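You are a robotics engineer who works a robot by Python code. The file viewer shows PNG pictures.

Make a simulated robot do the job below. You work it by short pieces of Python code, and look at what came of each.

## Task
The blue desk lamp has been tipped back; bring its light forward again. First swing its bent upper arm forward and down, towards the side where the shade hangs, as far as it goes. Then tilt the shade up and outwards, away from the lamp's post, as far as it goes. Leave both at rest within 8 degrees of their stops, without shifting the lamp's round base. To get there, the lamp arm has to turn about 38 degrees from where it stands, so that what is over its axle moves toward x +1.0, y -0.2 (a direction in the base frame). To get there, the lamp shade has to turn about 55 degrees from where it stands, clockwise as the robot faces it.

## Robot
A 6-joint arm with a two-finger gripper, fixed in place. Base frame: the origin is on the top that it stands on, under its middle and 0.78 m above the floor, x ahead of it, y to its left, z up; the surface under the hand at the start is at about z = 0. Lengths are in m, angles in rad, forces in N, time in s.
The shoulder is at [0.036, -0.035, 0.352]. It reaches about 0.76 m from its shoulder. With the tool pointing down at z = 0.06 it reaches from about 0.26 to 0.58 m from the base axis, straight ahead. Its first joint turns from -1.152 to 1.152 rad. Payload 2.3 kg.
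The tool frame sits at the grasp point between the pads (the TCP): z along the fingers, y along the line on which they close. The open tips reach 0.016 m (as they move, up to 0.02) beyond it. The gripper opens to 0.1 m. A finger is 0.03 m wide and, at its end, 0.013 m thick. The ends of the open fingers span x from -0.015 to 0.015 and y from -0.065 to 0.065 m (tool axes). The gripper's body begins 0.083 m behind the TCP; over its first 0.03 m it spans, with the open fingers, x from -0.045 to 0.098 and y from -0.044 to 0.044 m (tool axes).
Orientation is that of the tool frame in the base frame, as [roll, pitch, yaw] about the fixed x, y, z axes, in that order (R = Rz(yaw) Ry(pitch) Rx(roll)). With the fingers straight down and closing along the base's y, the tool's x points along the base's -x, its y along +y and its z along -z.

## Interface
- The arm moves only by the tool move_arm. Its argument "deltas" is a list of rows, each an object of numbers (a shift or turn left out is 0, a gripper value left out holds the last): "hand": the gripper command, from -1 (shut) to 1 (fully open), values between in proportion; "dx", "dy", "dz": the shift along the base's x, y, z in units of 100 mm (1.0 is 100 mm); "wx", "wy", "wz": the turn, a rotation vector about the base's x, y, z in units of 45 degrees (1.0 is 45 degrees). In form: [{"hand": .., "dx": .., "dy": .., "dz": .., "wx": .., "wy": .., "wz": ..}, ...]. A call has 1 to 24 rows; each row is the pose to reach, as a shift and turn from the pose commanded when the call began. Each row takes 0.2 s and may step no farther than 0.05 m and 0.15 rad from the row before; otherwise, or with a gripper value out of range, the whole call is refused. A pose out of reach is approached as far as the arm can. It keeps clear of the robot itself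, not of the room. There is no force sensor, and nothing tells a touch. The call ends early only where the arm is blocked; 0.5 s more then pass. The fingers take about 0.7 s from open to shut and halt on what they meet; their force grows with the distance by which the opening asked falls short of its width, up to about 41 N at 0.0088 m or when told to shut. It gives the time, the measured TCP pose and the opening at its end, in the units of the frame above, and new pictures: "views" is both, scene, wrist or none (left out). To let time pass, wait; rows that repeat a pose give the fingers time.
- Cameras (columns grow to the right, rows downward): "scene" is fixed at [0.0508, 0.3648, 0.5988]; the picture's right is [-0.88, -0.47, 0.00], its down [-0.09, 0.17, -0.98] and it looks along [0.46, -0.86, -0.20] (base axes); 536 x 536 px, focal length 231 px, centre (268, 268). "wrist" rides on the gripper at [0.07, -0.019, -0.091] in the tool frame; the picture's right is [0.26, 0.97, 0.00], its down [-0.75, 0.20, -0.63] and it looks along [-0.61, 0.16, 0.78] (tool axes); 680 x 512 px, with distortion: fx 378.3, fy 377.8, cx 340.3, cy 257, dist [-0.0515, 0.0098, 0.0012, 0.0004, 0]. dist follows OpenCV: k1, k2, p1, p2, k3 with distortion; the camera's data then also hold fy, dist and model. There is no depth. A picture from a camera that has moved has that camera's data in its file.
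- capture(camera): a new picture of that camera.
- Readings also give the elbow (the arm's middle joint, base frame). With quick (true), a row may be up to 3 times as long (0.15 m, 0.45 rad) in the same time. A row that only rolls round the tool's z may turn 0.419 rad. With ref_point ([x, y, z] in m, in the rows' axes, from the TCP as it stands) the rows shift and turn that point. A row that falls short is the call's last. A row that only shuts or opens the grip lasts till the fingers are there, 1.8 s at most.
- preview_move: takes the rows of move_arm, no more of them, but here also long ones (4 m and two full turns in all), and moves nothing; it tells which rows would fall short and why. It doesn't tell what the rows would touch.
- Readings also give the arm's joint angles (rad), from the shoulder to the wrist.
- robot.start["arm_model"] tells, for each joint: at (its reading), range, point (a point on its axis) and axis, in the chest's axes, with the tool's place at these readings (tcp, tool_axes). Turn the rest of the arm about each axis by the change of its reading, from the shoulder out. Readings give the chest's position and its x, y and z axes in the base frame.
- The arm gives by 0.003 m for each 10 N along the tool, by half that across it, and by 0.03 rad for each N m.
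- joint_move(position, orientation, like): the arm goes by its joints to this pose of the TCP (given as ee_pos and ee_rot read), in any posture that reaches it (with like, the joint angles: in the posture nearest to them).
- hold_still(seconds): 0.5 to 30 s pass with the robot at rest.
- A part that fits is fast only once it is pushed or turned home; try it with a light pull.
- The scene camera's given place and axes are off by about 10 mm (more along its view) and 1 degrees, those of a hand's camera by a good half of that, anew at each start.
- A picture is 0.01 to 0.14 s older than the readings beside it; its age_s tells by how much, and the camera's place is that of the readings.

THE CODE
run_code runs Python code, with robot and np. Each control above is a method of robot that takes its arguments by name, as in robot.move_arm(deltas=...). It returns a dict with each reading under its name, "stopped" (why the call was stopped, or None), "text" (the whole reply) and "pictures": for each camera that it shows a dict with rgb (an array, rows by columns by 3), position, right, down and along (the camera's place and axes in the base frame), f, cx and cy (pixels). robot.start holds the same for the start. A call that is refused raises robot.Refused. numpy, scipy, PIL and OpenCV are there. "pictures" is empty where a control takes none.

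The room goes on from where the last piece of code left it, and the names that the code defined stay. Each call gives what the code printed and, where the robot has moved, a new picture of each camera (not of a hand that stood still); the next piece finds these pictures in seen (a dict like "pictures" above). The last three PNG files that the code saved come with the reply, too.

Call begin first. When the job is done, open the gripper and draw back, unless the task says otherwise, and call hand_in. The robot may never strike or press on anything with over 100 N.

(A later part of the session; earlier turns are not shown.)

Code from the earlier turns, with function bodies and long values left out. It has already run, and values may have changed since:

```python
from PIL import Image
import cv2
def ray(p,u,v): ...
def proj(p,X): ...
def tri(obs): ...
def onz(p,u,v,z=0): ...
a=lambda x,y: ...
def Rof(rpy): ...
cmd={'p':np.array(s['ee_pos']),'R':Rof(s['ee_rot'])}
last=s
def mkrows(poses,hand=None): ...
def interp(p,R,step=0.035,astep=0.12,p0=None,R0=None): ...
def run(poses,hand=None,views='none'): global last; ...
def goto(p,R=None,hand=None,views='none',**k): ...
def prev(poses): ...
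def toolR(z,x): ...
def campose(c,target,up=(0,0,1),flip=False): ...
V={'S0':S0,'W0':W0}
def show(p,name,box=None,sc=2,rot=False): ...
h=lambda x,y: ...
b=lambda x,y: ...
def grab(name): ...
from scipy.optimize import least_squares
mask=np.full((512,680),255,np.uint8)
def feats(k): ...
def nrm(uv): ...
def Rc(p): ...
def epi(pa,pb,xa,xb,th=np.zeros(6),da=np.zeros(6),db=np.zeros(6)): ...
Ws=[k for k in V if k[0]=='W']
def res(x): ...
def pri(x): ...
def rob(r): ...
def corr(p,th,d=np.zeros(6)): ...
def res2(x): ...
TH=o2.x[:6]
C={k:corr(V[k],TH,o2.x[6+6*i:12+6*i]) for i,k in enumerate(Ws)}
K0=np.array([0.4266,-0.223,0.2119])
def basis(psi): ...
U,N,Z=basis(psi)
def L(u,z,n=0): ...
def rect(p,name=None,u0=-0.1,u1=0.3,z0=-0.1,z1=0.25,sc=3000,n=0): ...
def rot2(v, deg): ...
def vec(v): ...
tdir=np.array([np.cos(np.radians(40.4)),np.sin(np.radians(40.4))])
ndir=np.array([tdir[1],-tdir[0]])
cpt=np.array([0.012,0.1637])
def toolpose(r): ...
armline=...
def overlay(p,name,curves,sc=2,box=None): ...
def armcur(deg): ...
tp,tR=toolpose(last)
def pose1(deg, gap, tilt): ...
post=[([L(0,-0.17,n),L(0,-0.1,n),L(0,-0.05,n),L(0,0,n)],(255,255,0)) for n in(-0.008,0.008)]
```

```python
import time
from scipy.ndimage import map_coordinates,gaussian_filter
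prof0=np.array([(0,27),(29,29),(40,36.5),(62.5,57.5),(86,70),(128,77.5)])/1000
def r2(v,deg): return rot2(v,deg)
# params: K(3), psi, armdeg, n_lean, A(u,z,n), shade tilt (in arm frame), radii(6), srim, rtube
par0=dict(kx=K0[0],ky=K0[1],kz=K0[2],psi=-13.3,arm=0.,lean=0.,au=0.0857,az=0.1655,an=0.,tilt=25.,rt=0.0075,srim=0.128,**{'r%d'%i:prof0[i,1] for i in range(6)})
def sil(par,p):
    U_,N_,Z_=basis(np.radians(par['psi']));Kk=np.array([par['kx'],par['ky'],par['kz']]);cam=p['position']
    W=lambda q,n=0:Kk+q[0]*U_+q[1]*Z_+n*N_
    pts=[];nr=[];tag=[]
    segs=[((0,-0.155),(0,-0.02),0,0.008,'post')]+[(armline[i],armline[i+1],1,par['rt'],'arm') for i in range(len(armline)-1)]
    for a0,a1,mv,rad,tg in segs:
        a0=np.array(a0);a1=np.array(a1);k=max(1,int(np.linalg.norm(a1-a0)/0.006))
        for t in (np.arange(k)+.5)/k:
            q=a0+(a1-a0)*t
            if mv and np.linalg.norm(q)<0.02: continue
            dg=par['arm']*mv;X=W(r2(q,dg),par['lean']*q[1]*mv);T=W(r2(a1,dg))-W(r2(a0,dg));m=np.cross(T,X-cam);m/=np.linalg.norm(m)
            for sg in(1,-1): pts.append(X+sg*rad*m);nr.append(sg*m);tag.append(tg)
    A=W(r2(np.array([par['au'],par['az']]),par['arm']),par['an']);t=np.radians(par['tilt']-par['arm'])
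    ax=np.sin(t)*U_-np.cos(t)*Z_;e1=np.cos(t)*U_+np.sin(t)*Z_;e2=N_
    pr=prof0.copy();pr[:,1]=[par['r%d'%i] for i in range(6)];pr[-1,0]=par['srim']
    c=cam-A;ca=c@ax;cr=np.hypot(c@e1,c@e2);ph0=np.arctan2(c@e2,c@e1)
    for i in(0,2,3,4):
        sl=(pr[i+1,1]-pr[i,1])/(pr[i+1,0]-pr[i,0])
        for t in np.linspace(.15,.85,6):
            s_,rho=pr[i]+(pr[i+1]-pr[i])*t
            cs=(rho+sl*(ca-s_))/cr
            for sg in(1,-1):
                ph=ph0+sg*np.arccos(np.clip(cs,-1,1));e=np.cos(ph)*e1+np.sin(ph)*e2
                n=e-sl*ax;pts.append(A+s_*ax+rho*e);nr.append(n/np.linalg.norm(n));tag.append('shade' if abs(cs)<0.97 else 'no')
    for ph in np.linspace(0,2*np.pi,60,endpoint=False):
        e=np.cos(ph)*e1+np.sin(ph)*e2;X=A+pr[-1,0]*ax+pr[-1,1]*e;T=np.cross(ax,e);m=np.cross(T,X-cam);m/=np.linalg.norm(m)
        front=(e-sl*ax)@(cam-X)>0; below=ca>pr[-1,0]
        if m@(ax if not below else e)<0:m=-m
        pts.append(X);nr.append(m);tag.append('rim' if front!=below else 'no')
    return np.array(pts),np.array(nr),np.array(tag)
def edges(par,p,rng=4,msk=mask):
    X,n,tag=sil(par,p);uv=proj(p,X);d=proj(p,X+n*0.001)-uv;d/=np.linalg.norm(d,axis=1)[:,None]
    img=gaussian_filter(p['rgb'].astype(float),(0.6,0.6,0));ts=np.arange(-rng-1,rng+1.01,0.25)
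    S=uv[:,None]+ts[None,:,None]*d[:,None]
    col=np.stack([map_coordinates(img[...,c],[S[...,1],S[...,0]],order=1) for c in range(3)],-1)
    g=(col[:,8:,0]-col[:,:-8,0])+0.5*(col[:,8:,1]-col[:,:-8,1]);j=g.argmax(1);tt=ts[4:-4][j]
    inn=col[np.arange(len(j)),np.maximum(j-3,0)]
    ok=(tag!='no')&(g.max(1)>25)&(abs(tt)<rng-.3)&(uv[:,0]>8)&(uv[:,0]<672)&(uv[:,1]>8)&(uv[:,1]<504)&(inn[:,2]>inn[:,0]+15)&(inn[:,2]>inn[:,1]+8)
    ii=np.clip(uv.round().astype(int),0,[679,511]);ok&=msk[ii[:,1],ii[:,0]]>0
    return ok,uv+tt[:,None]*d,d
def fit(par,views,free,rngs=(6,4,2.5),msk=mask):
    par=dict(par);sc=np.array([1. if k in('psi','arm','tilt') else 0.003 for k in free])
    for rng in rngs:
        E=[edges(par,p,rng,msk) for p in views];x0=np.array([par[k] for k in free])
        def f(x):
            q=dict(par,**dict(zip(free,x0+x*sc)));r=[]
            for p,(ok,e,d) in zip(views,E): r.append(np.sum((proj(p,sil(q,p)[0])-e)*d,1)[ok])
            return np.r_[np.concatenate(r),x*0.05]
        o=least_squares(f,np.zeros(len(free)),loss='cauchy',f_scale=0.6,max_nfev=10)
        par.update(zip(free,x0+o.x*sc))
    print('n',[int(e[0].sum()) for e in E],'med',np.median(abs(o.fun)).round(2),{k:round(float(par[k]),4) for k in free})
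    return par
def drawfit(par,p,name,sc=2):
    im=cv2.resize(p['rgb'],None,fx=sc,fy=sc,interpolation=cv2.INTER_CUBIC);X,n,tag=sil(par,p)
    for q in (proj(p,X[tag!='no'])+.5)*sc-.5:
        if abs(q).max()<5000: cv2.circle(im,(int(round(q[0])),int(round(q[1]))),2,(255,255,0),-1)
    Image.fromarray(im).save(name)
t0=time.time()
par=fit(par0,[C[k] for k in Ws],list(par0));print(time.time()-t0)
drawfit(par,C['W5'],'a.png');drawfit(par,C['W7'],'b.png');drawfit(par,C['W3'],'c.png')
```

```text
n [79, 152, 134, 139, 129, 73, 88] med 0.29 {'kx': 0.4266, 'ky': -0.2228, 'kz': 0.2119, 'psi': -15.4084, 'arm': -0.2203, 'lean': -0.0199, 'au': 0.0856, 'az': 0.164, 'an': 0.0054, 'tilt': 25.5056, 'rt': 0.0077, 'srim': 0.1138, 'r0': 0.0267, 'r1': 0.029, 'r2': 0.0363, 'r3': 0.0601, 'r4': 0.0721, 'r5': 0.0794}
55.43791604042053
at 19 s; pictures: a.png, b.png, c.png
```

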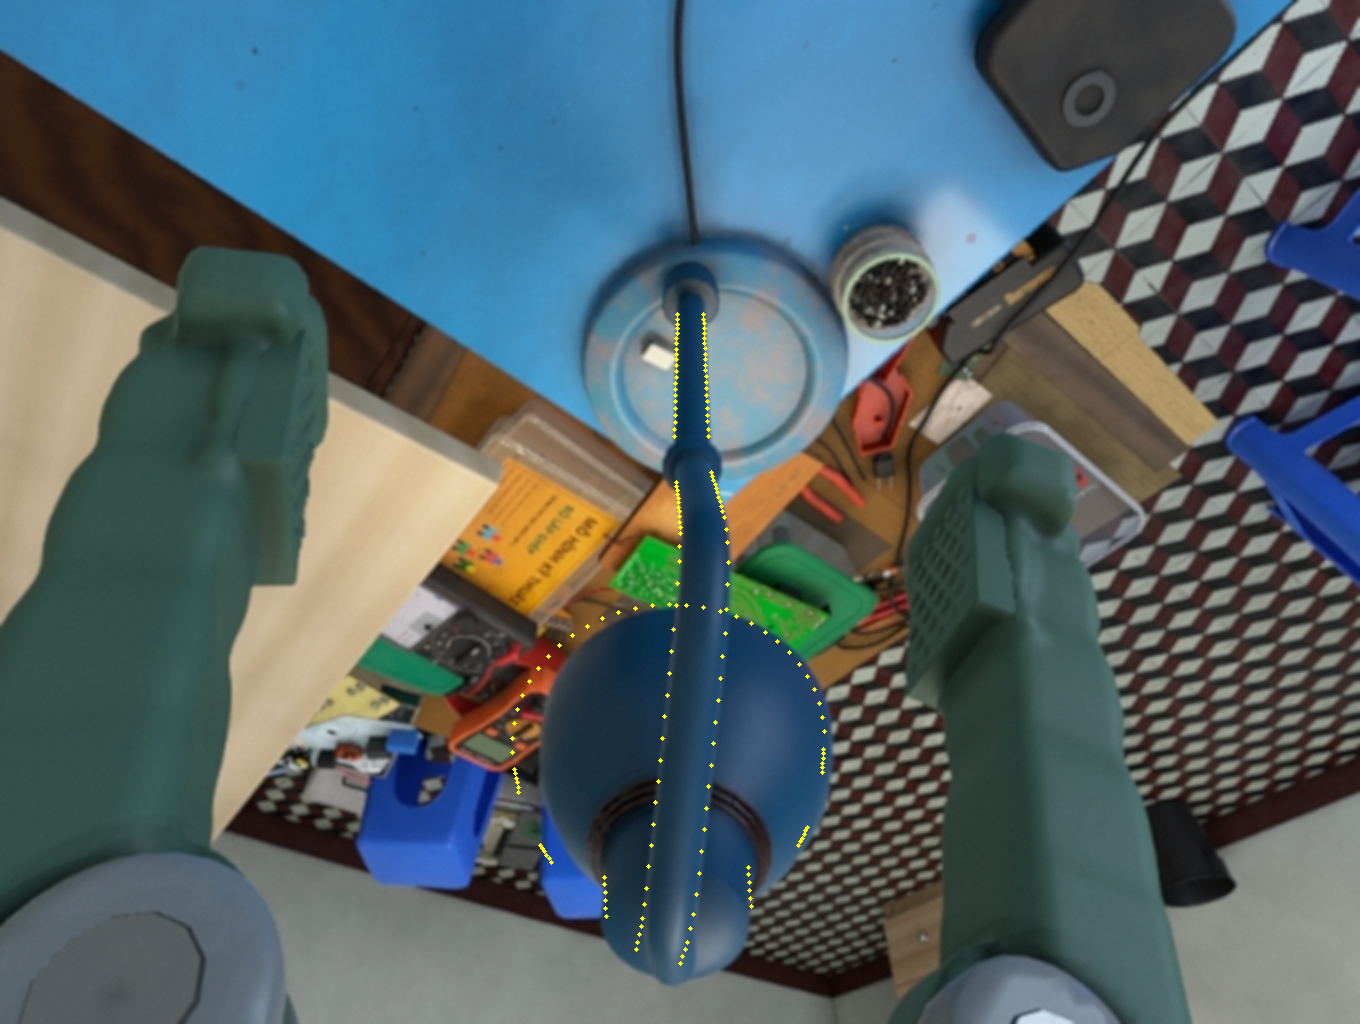

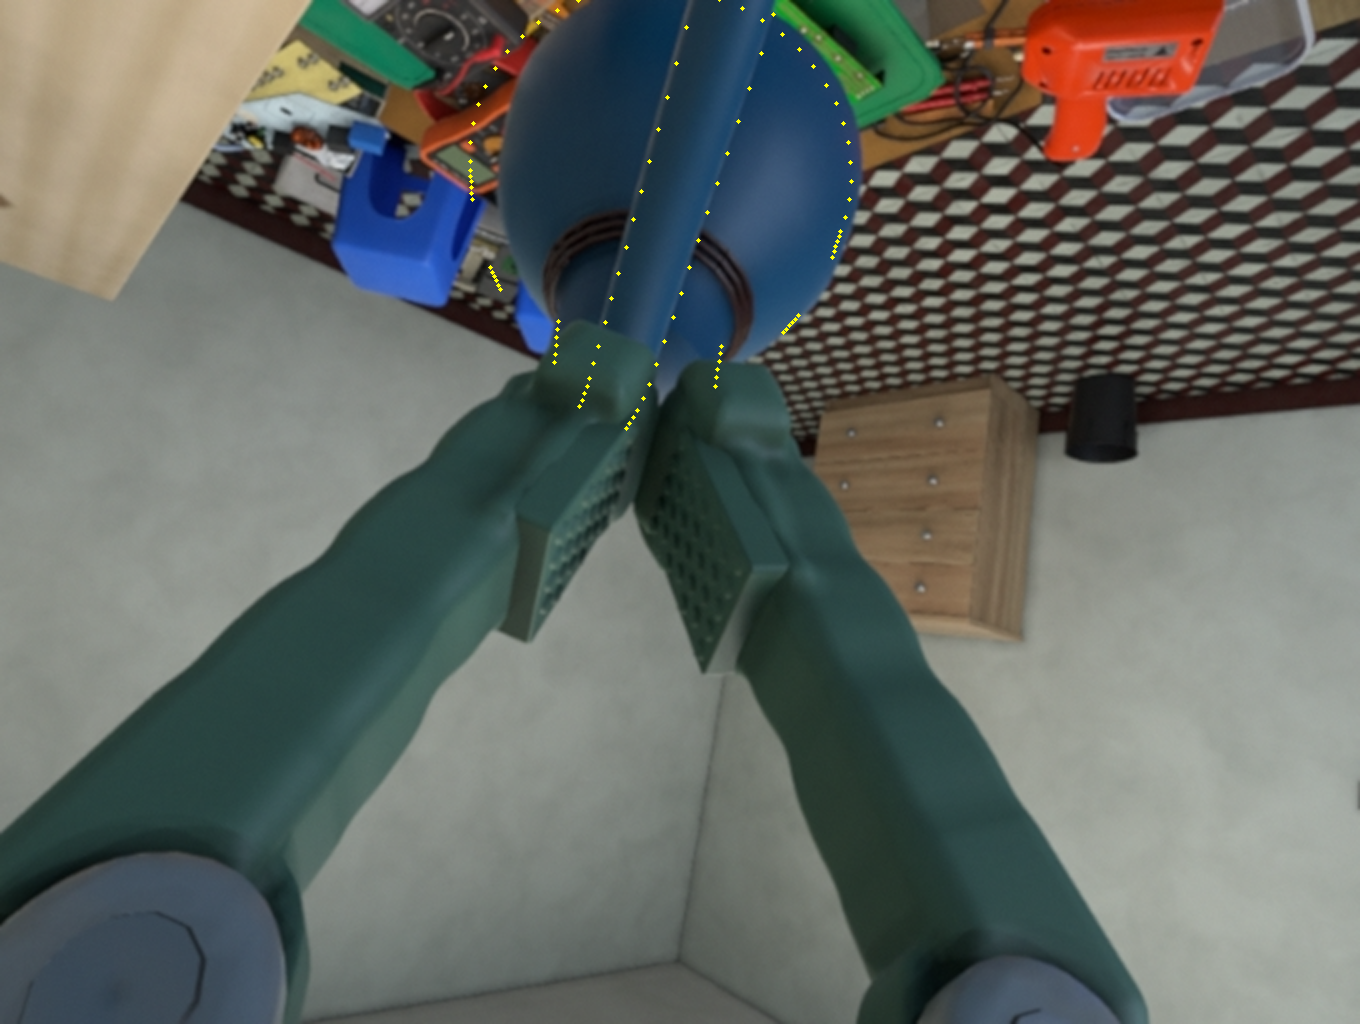

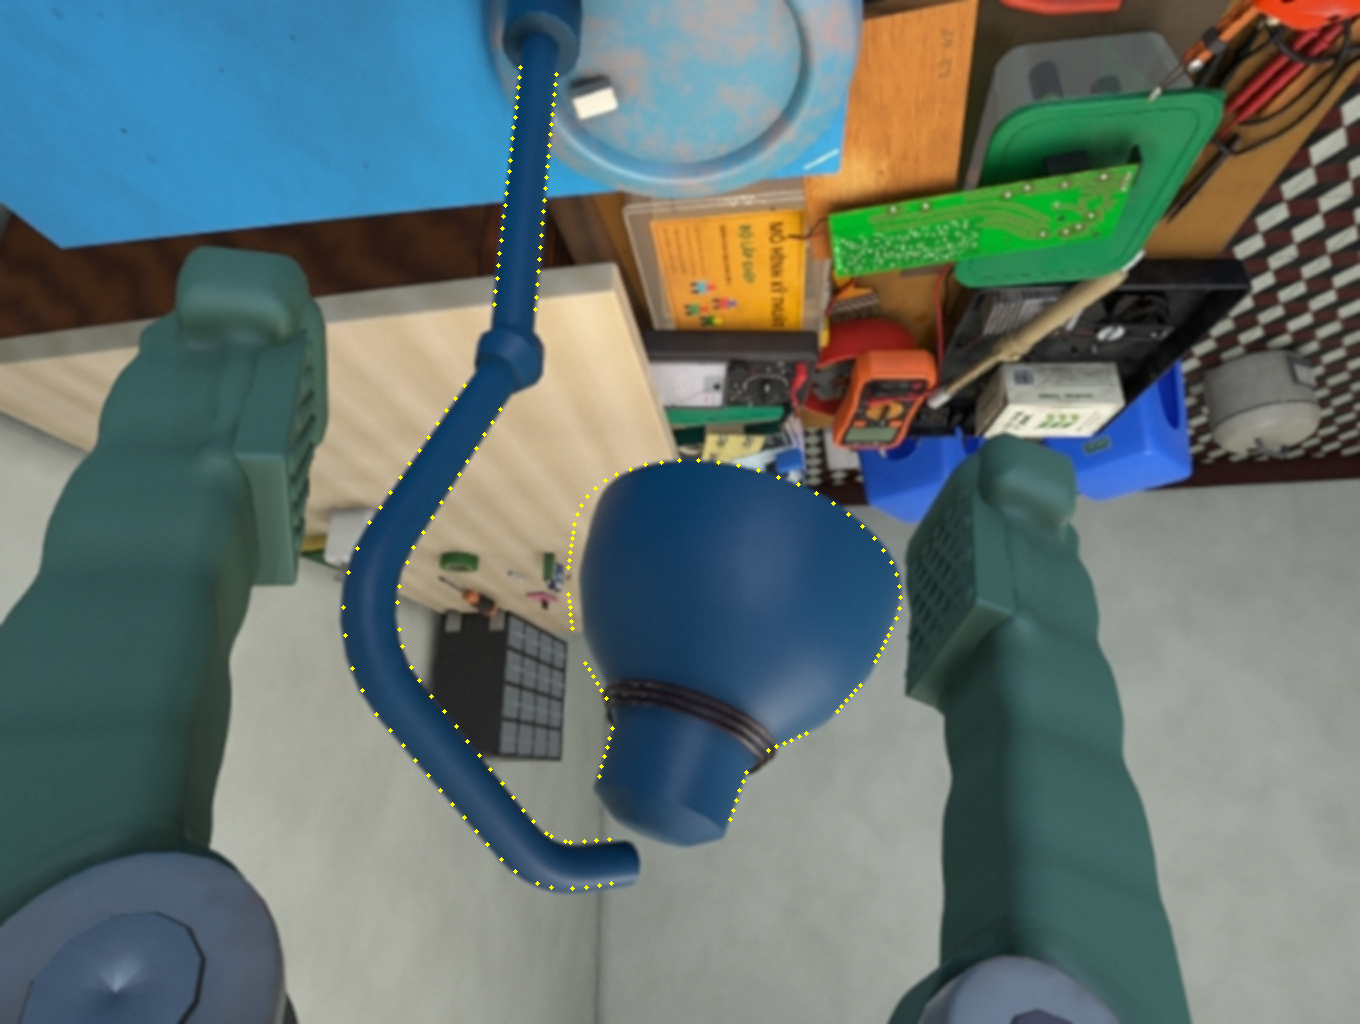

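```python
def sil(par,p):
    U_,N_,Z_=basis(np.radians(par['psi']));Kk=np.array([par['kx'],par['ky'],par['kz']]);cam=p['position']
    def W(q,dg,n):
        a_=np.radians(dg);u=q[:,0]*np.cos(a_)+q[:,1]*np.sin(a_);z=-q[:,0]*np.sin(a_)+q[:,1]*np.cos(a_)
        return Kk+u[:,None]*U_+z[:,None]*Z_+np.reshape(n,(-1,1))*N_
    un=lambda v:v/np.linalg.norm(v,axis=-1,keepdims=True)
    dg=par['arm']*MV;lat=(par['lean']*SQ[:,1]+par['leanu']*SQ[:,0])*MV
    X=W(SQ,dg,lat);T=W(SQ+ST,dg,lat)-X;m=un(np.cross(T,X-cam));rad=np.where(MV,par['rt'],0.008)[:,None]
    pts=[X+rad*m,X-rad*m];nr=[m,-m];tg=np.where(MV,'arm','post');tag=[tg,tg]
    A=W(np.array([[par['au'],par['az']]]),par['arm'],par['an'])[0];t=np.radians(par['tilt']-par['arm'])
    ax=un(np.sin(t)*U_-np.cos(t)*Z_+par['side']*N_);e1=np.cos(t)*U_+np.sin(t)*Z_;e2=np.cross(e1,ax)
    pr=prof0.copy();pr[:,1]=[par['r%d'%i] for i in range(6)];pr[-1,0]=par['srim'];pr[3,0]=par['s3'];pr[4,0]=par['s4']
    c=cam-A;ca=c@ax;cr=np.hypot(c@e1,c@e2);ph0=np.arctan2(c@e2,c@e1)
    for i in(0,2,3,4):
        sl=(pr[i+1,1]-pr[i,1])/(pr[i+1,0]-pr[i,0]);t=np.linspace(.15,.85,6)[:,None]
        s_,rho=(pr[i]+(pr[i+1]-pr[i])*t).T;cs=(rho+sl*(ca-s_))/cr
        for sg in(1,-1):
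            ph=ph0+sg*np.arccos(np.clip(cs,-1,1));e=np.cos(ph)[:,None]*e1+np.sin(ph)[:,None]*e2
            pts.append(A+s_[:,None]*ax+rho[:,None]*e);nr.append(un(e-sl*ax));tag.append(np.where(abs(cs)<0.97,'shade','no'))
    ph=np.linspace(0,2*np.pi,60,endpoint=False);e=np.cos(ph)[:,None]*e1+np.sin(ph)[:,None]*e2
    X=A+pr[-1,0]*ax+pr[-1,1]*e;m=un(np.cross(np.cross(ax,e),X-cam));front=np.sum((e-sl*ax)*(cam-X),1)>0;below=ca>pr[-1,0]
    m*=np.sign(np.sum(m*(e if below else ax),1))[:,None]
    pts.append(X);nr.append(m);tag.append(np.where(front!=below,'rim','no'))
    return np.concatenate(pts),np.concatenate(nr),np.concatenate(tag)
SQ=[];ST=[];MV=[]
for a0,a1,mv in [((0,-0.155),(0,-0.02),0)]+[(armline[i],armline[i+1],1) for i in range(len(armline)-1)]:
    a0=np.array(a0);a1=np.array(a1);k=max(1,int(np.linalg.norm(a1-a0)/0.006))
    for t in (np.arange(k)+.5)/k:
        q=a0+(a1-a0)*t
        if mv and np.linalg.norm(q)<0.02: continue
        SQ.append(q);ST.append(a1-a0);MV.append(mv)
SQ,ST,MV=map(np.array,(SQ,ST,MV))
pa=dict(par0,psi=-11.,lean=-0.015,leanu=-0.05,side=0.03,srim=0.116,r5=0.074,r4=0.067,r3=0.055,s3=0.06,s4=0.082)
t0=time.time()
par=fit(pa,[C[k] for k in Ws],[k for k in pa if k!='psi'],rngs=(10,7,5,4,2.5));print(time.time()-t0)
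drawfit(par,C['W5'],'a.png');drawfit(par,C['W2'],'b.png');drawfit(par,C['W3'],'c.png')
```

```text
n [91, 154, 137, 132, 124, 82, 110] med 0.25 {'kx': 0.4266, 'ky': -0.2228, 'kz': 0.2119, 'arm': -0.2576, 'lean': -0.02, 'au': 0.0942, 'az': 0.1464, 'an': -0.0015, 'tilt': 23.3473, 'rt': 0.0077, 'srim': 0.099, 'r0': 0.0281, 'r1': 0.0317, 'r2': 0.0549, 'r3': 0.0566, 'r4': 0.0689, 'r5': 0.0738, 'leanu': -0.0832, 'side': 0.0539, 's3': 0.0418, 's4': 0.0659}
15.156187772750854
at 19 s; pictures: a.png, b.png, c.png
```

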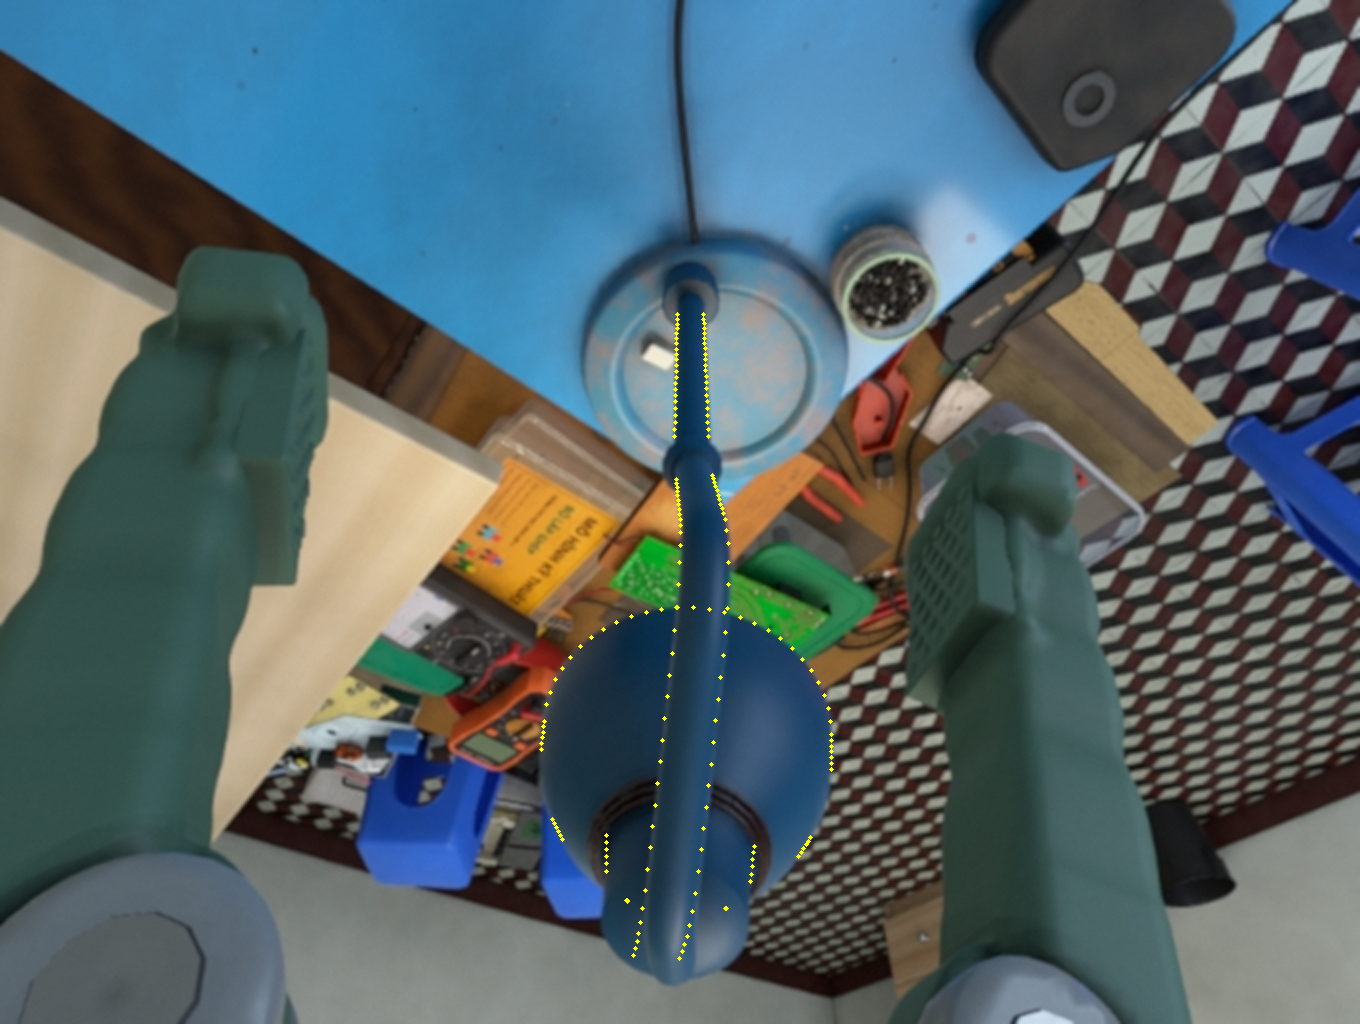

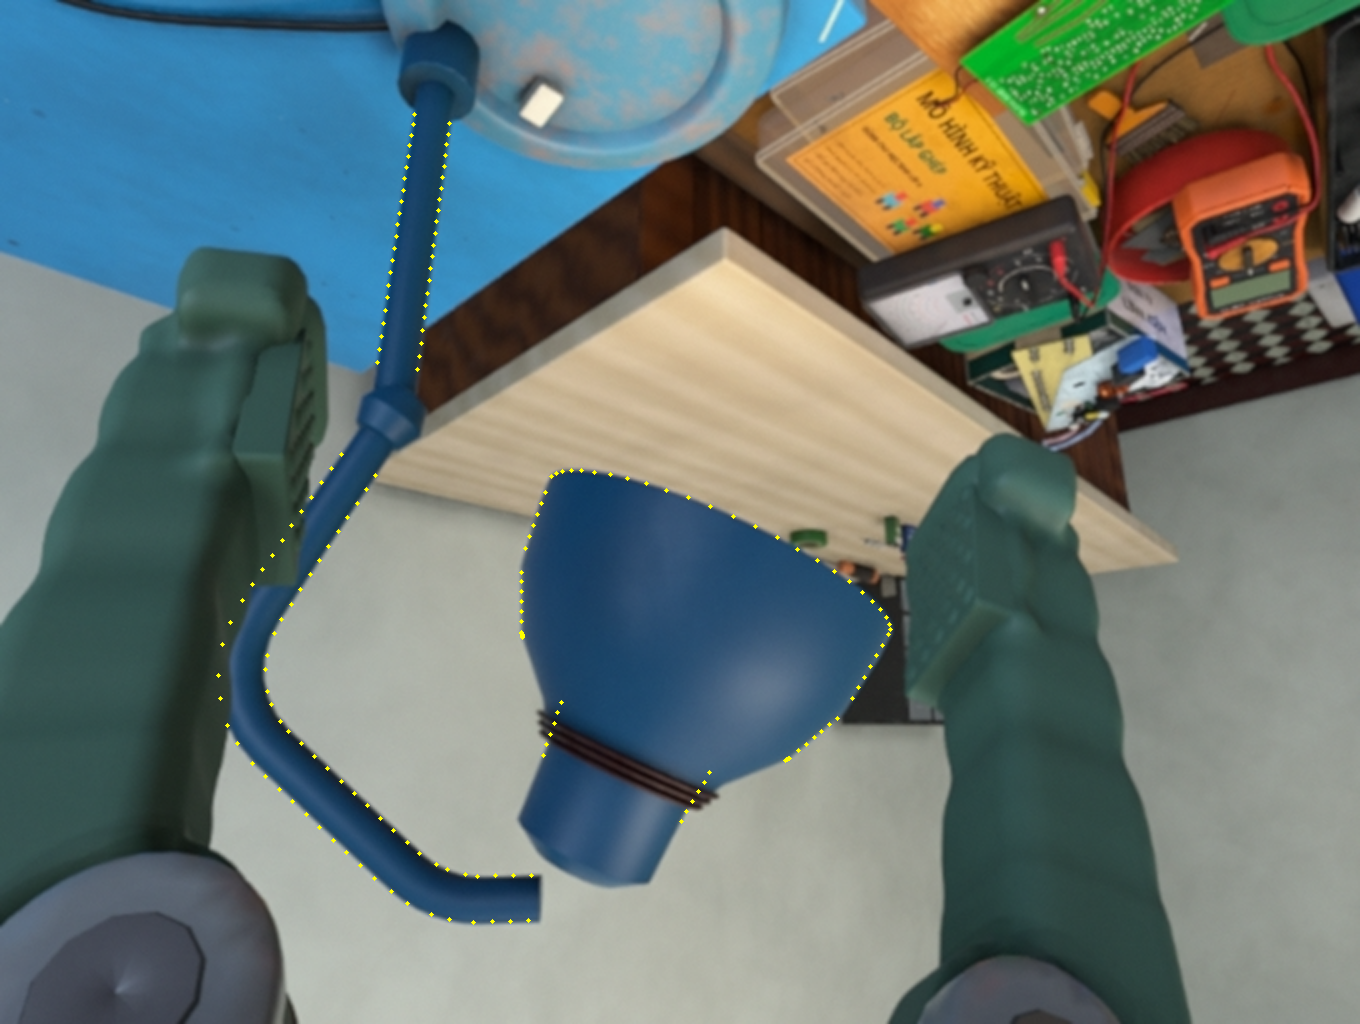

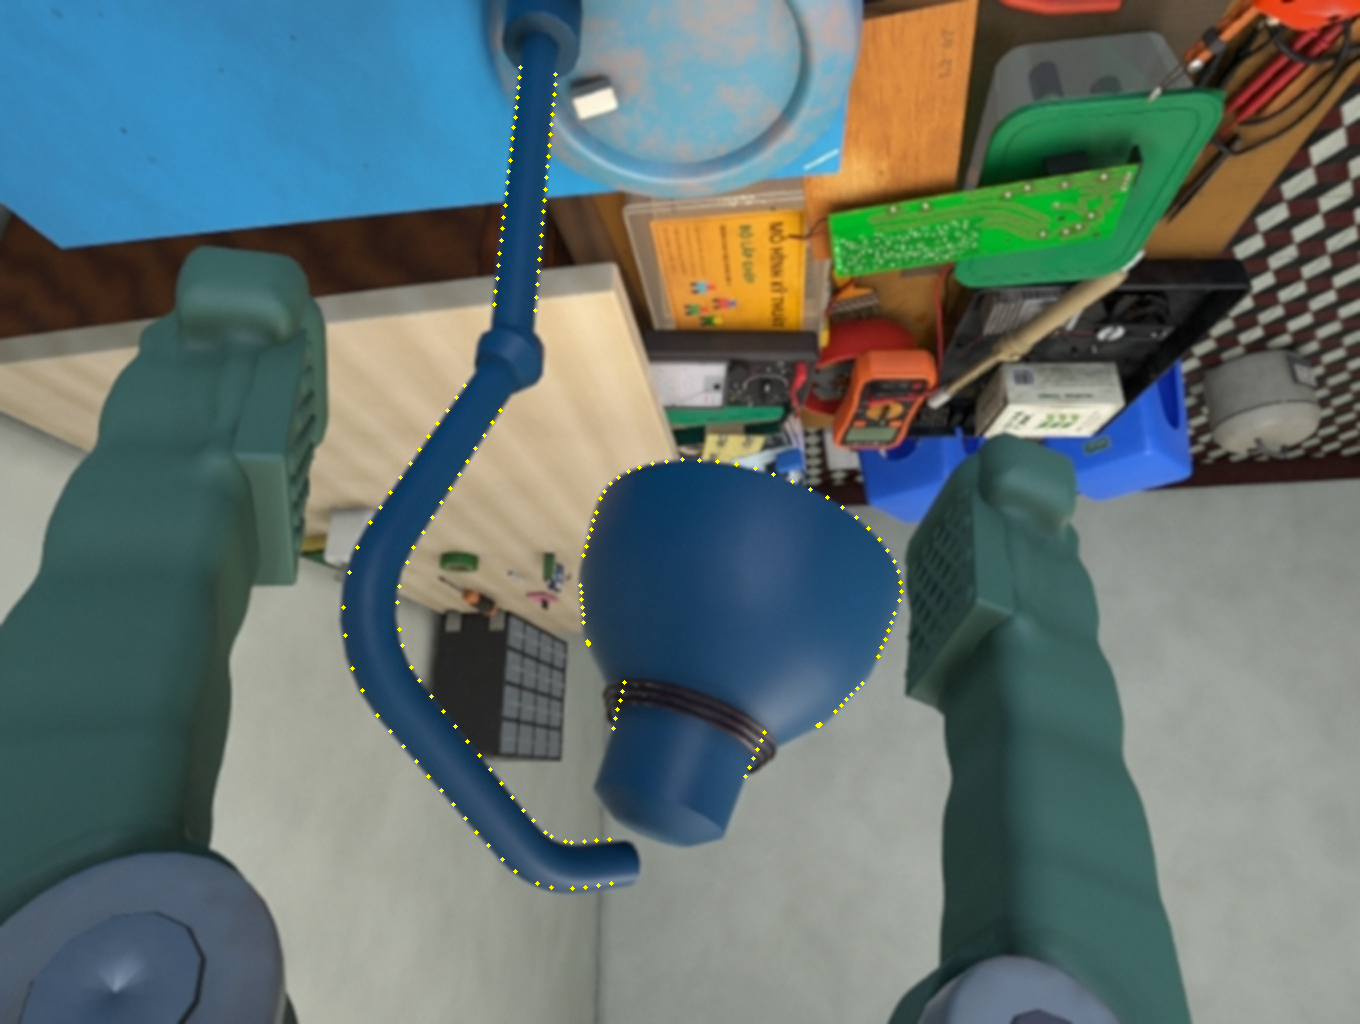

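```python
t=np.radians(23.5)
pa=dict(par,au=par['au']-0.018*np.sin(t),az=par['az']+0.018*np.cos(t),an=par['an']-0.001,srim=0.117,s3=0.060,s4=0.084,r0=0.0265,r1=0.029,r2=0.036)
par=fit(pa,[C[k] for k in Ws],[k for k in pa if k not in('psi','srim','s3','s4')],rngs=(3,2.5))
PAR0=dict(par)
K0=np.array([par['kx'],par['ky'],par['kz']]);U,N,Z=basis(np.radians(-11))
nlat=-0.0043
def tilt1(deg): return 36-deg*16/38
def P1(deg,gap):
    p,R=pose1(deg,gap,tilt1(deg));return p+N*nlat,R
prev([P1(d,0) for d in range(0,46,3)])
goto(*P1(0,0.02),step=0.015);goto(*P1(0,0.008),step=0.006)
def look(name):
    global last
    r=grab(name);last=r;C[name]=corr(V[name],TH);return r
look('A0')
def tubecur(deg,n0): return [([L(*rot2(q,deg),n+n0+(-0.02*(q[1]-cpt[1])-0.083*(q[0]-cpt[0]))) for q in armline[:9]],(255,255,0)) for n in(-0.0077,0.0077)]
def toolcur():
    tp,tR=toolpose(last);return [(tp+tR.apply([[-.015,0,z],[0,0,z],[.015,0,z]]),(255,0,0)) for z in(0.02,)]
overlay(C['A0'],'a.png',tubecur(0,nlat)+toolcur(),sc=4,box=(200,0,460,300))
```

```text
n [90, 162, 144, 139, 132, 88, 112] med 0.25 {'kx': 0.4266, 'ky': -0.2228, 'kz': 0.2119, 'arm': -0.2603, 'lean': -0.0199, 'au': 0.0871, 'az': 0.1627, 'an': -0.0027, 'tilt': 23.3821, 'rt': 0.0076, 'r0': 0.0269, 'r1': 0.0291, 'r2': 0.037, 'r3': 0.0568, 'r4': 0.069, 'r5': 0.0738, 'leanu': -0.0832, 'side': 0.0561}
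every row is in reach
t 20.0 pos [0.4062, -0.2248, 0.4126] err [-0.0021 -0.0011  0.0004] [0.002 0.001 0.002] w 0.0 q [0.616, 0.119, 0.0, 1.803, 0.4, 0.677, -0.67]
t 20.8 pos [0.4157, -0.2249, 0.4033] err [-0.0002  0.0003  0.0002] [0.002 0.001 0.   ] w 0.0 q [0.604, 0.152, 0.0, 1.801, 0.407, 0.644, -0.674]
Traceback (most recent call last):
  File "code16", line 20, in <module>
    overlay(C['A0'],'a.png',tubecur(0,nlat)+toolcur(),sc=4,box=(200,0,460,300))
                                            ~~~~~~~^^
  File "code16", line 19, in toolcur
    tp,tR=toolpose(last);return [(tp+tR.apply([[-.015,0,z],[0,0,z],[.015,0,z]]),(255,0,0)) for z in(0.02,)]
          ~~~~~~~~^^^^^^
  File "code12", line 2, in toolpose
    def toolpose(r): return np.array(r['ee_pos']),Rof(r['ee_rot'])
                                     ~^^^^^^^^^^
KeyError: 'ee_pos'
at 21 s; pictures: scene, wrist
```

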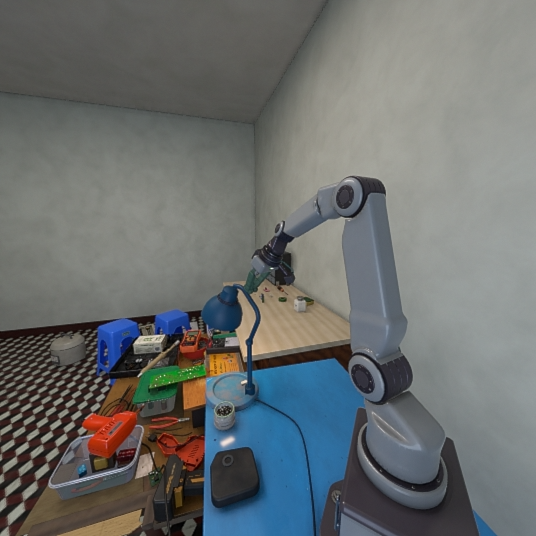

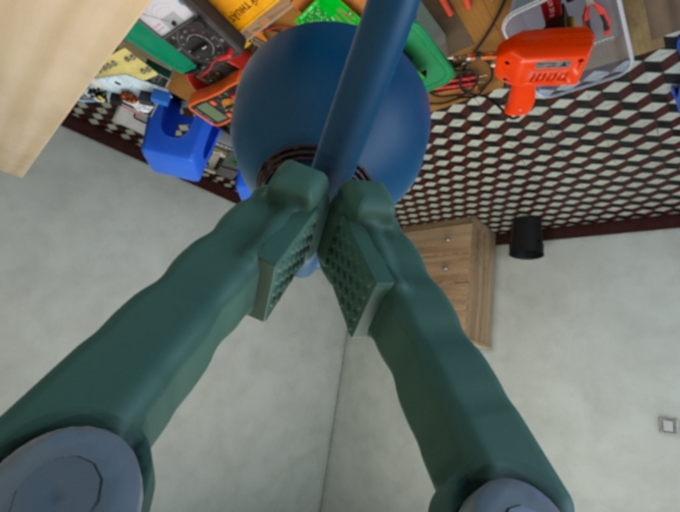

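```python
def look(name):
    global last
    last=robot.hold_still(seconds=0.5)
    V[name]=robot.capture(camera='wrist')['pictures']['wrist'];C[name]=corr(V[name],TH)
    V['S'+name]=robot.capture(camera='scene')['pictures']['scene']
    tp,tR=toolpose(last);print(name,'err in tool',tR.inv().apply(tp-cmd['p']).round(4),(tR*cmd['R'].inv()).as_rotvec().round(4))
def scn(names,out='c.png',box=(180,260,300,430),sc=5):
    ims=[Image.fromarray(V[k]['rgb']).crop(box).resize(((box[2]-box[0])*sc,(box[3]-box[1])*sc),Image.LANCZOS) for k in names]
    Image.fromarray(np.hstack([np.array(i) for i in ims])).save(out)
look('A0')
overlay(C['A0'],'a.png',tubecur(0,nlat)+toolcur(),sc=3,box=(200,0,460,300))
run([P1(0,g) for g in(0.006,0.004,0.002,0.001,0)]+[P1(d,0) for d in np.arange(0.5,5.1,0.5)])
look('A1')
overlay(C['A1'],'b.png',tubecur(5,nlat)+toolcur(),sc=3,box=(200,0,460,300))
scn(['S0','SA0','SA1'])
```

```text
A0 err in tool [ 0.0001  0.0002 -0.0005] [ 0.0011 -0.0009  0.0033]
t 25.1 pos [0.4337, -0.2298, 0.397] err [-0.0029 -0.0006  0.0011] [-0.002 -0.001  0.003] w 0.0 q [0.578, 0.227, 0.0, 1.709, 0.344, 0.677, -0.602]
A1 err in tool [ 0.0015 -0.0011 -0.0023] [-0.0024 -0.001   0.0029]
at 26 s; pictures: scene, wrist, a.png, b.png, c.png
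```

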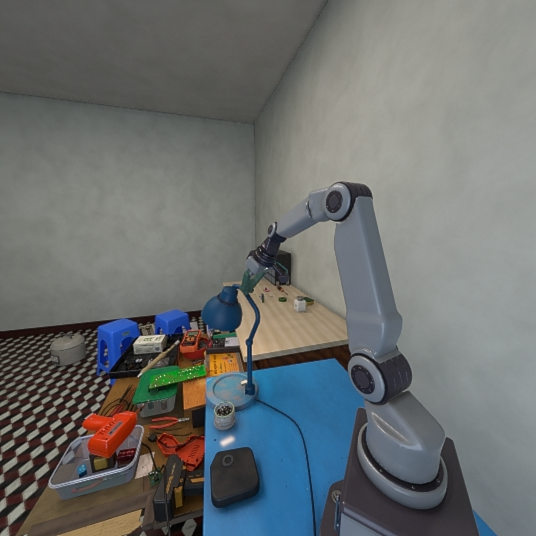

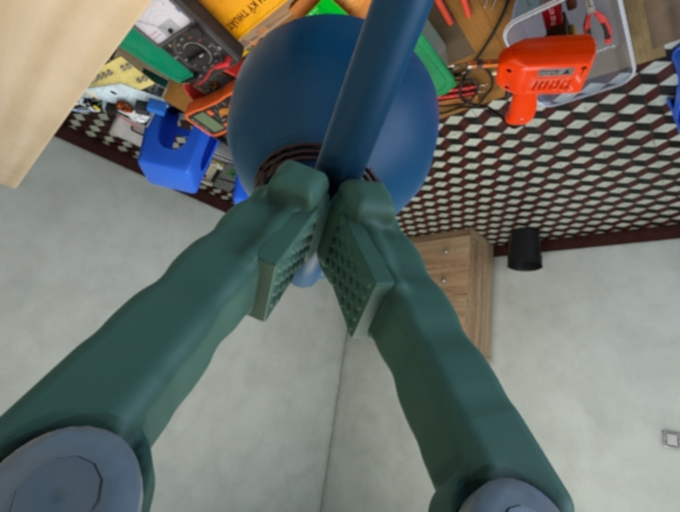

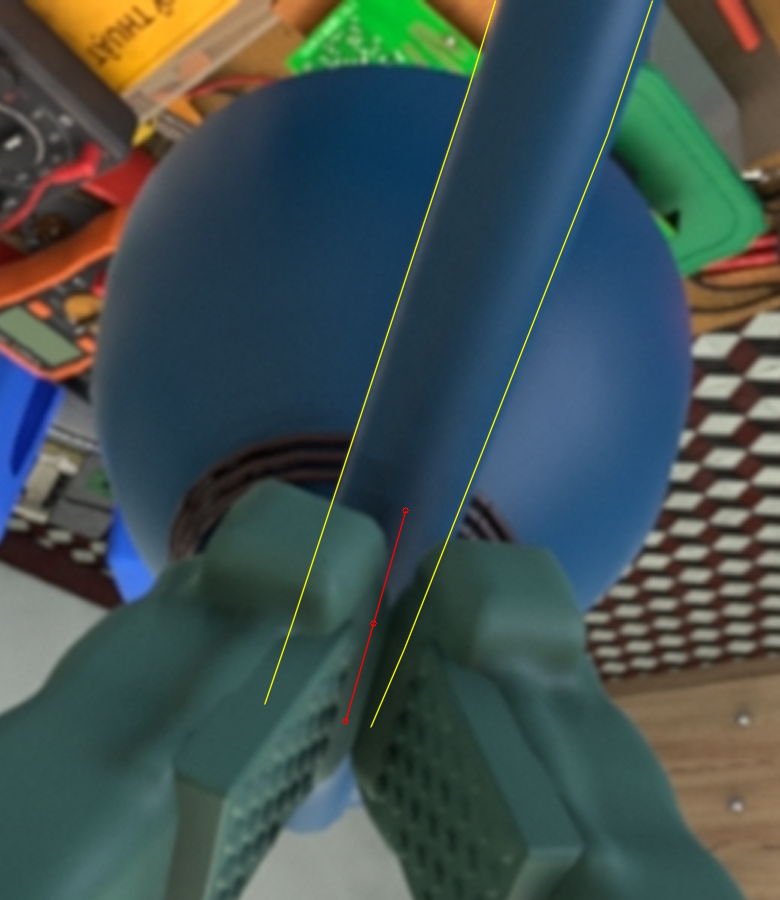

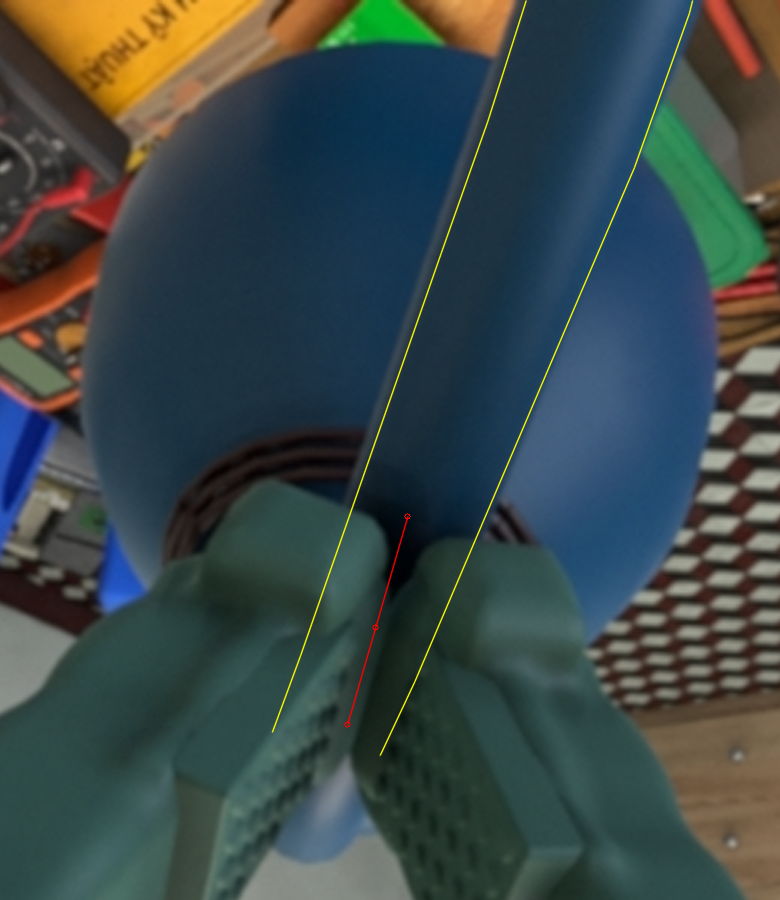

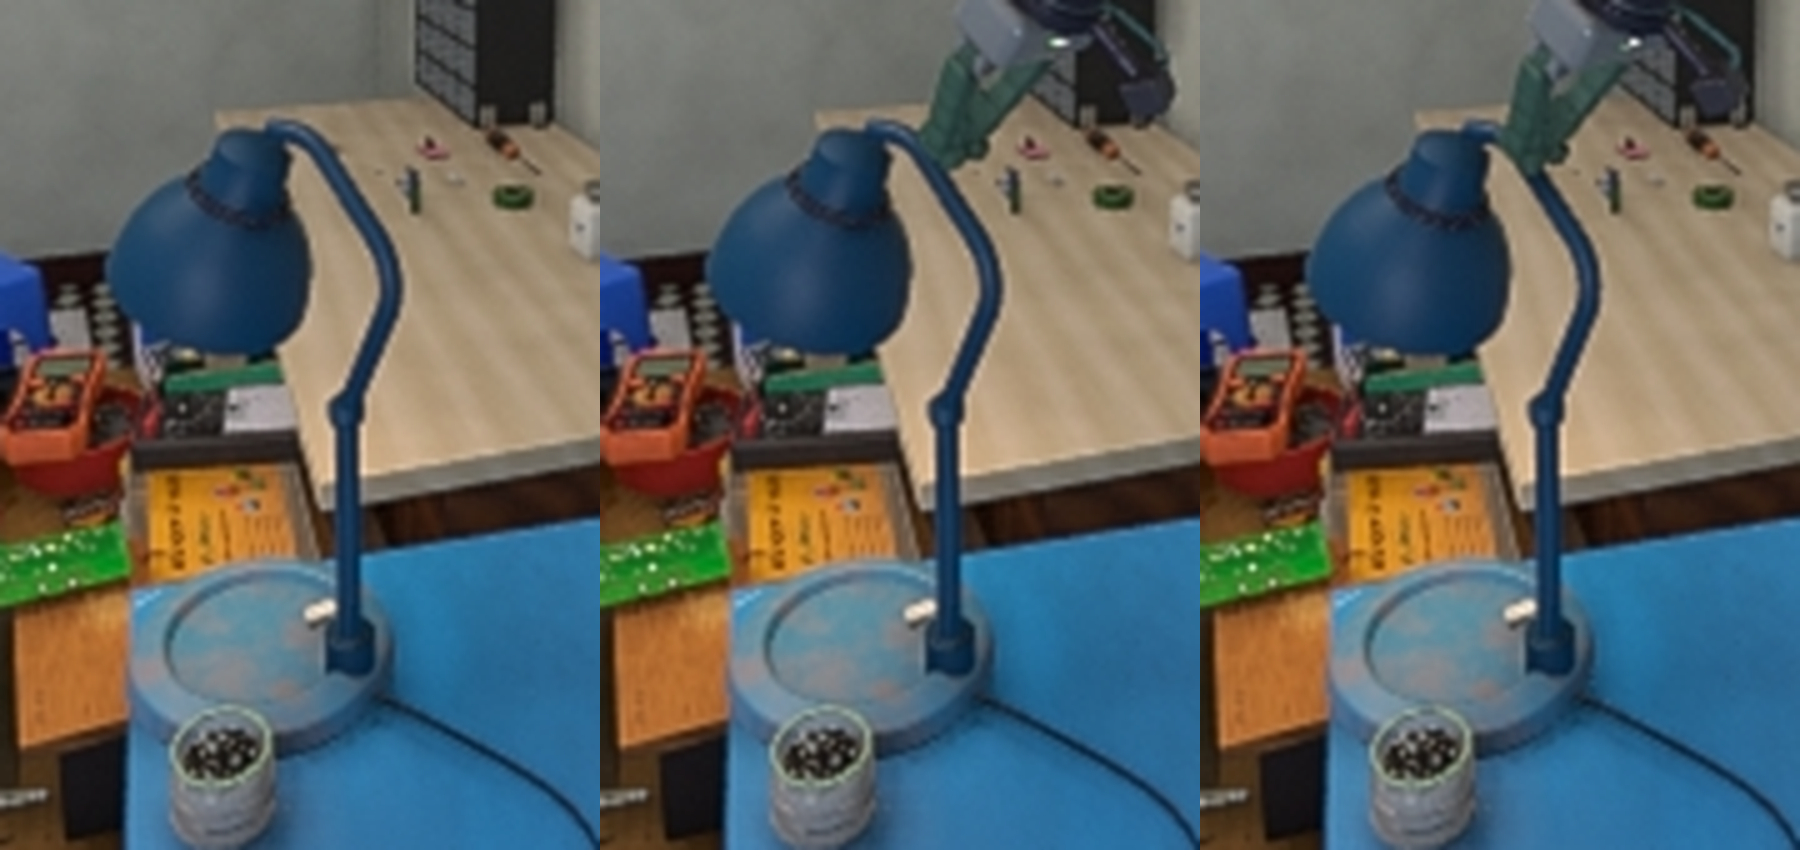

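```python
def shift(name,box):
    g=lambda k:cv2.cvtColor(V[k]['rgb'],cv2.COLOR_RGB2GRAY).astype('f4')
    x0,y0,x1,y1=box;T=g('S0')[y0:y1,x0:x1];I=g(name)
    w=np.array([[1,0,x0],[0,1,y0]],'f4')
    try: cc,w=cv2.findTransformECC(T,I,w,cv2.MOTION_TRANSLATION,(3,100,1e-5),None,1)
    except Exception as e: return None
    return (w[:,2]-[x0,y0]).round(2).tolist(),round(cc,3)
def basechk(name): print(' base px shift',shift('S'+name,(222,376,256,398)),'post',shift('S'+name,(244,346,256,380)),'bg',shift('S'+name,(80,410,140,460)))
maskc=np.full((512,680),255,np.uint8)
cv2.fillPoly(maskc,[np.array([[0,400],[250,180],[283,152],[335,168],[390,175],[410,235],[580,512],[0,512]])],0)
def armang(name,guess):
    return fit(dict(PAR0,arm=guess),[C[name]],['arm'],rngs=(8,4,2.5),msk=maskc)['arm']
basechk('A1');armang('A0',0);armang('A1',1)
run([P1(d,0) for d in np.arange(5.5,9.1,0.5)])
look('A2');basechk('A2');a2=armang('A2',4.5)
drawfit(dict(PAR0,arm=a2),C['A2'],'a.png')
scn(['S0','SA1','SA2'])
```

```text
base px shift ([0.01, -0.02], 0.999) post ([0.02, 0.0], 1.0) bg ([0.01, 0.01], 0.998)
n [5] med 0.55 {'arm': -2.0012}
n [12] med 1.3 {'arm': 1.893}
t 27.5 pos [0.4463, -0.2325, 0.3967] err [-0.0024 -0.001   0.0024] [0.002 0.005 0.002] w 0.0 q [0.56, 0.283, 0.0, 1.616, 0.288, 0.737, -0.534]
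A2 err in tool [ 0.0005 -0.0014 -0.003 ] [0.0009 0.0031 0.0016]
 base px shift ([0.01, -0.03], 0.999) post ([0.02, 0.03], 0.999) bg ([-0.01, 0.02], 0.998)
n [9] med 0.13 {'arm': 5.3895}
at 28 s; pictures: scene, wrist, a.png, c.png
```

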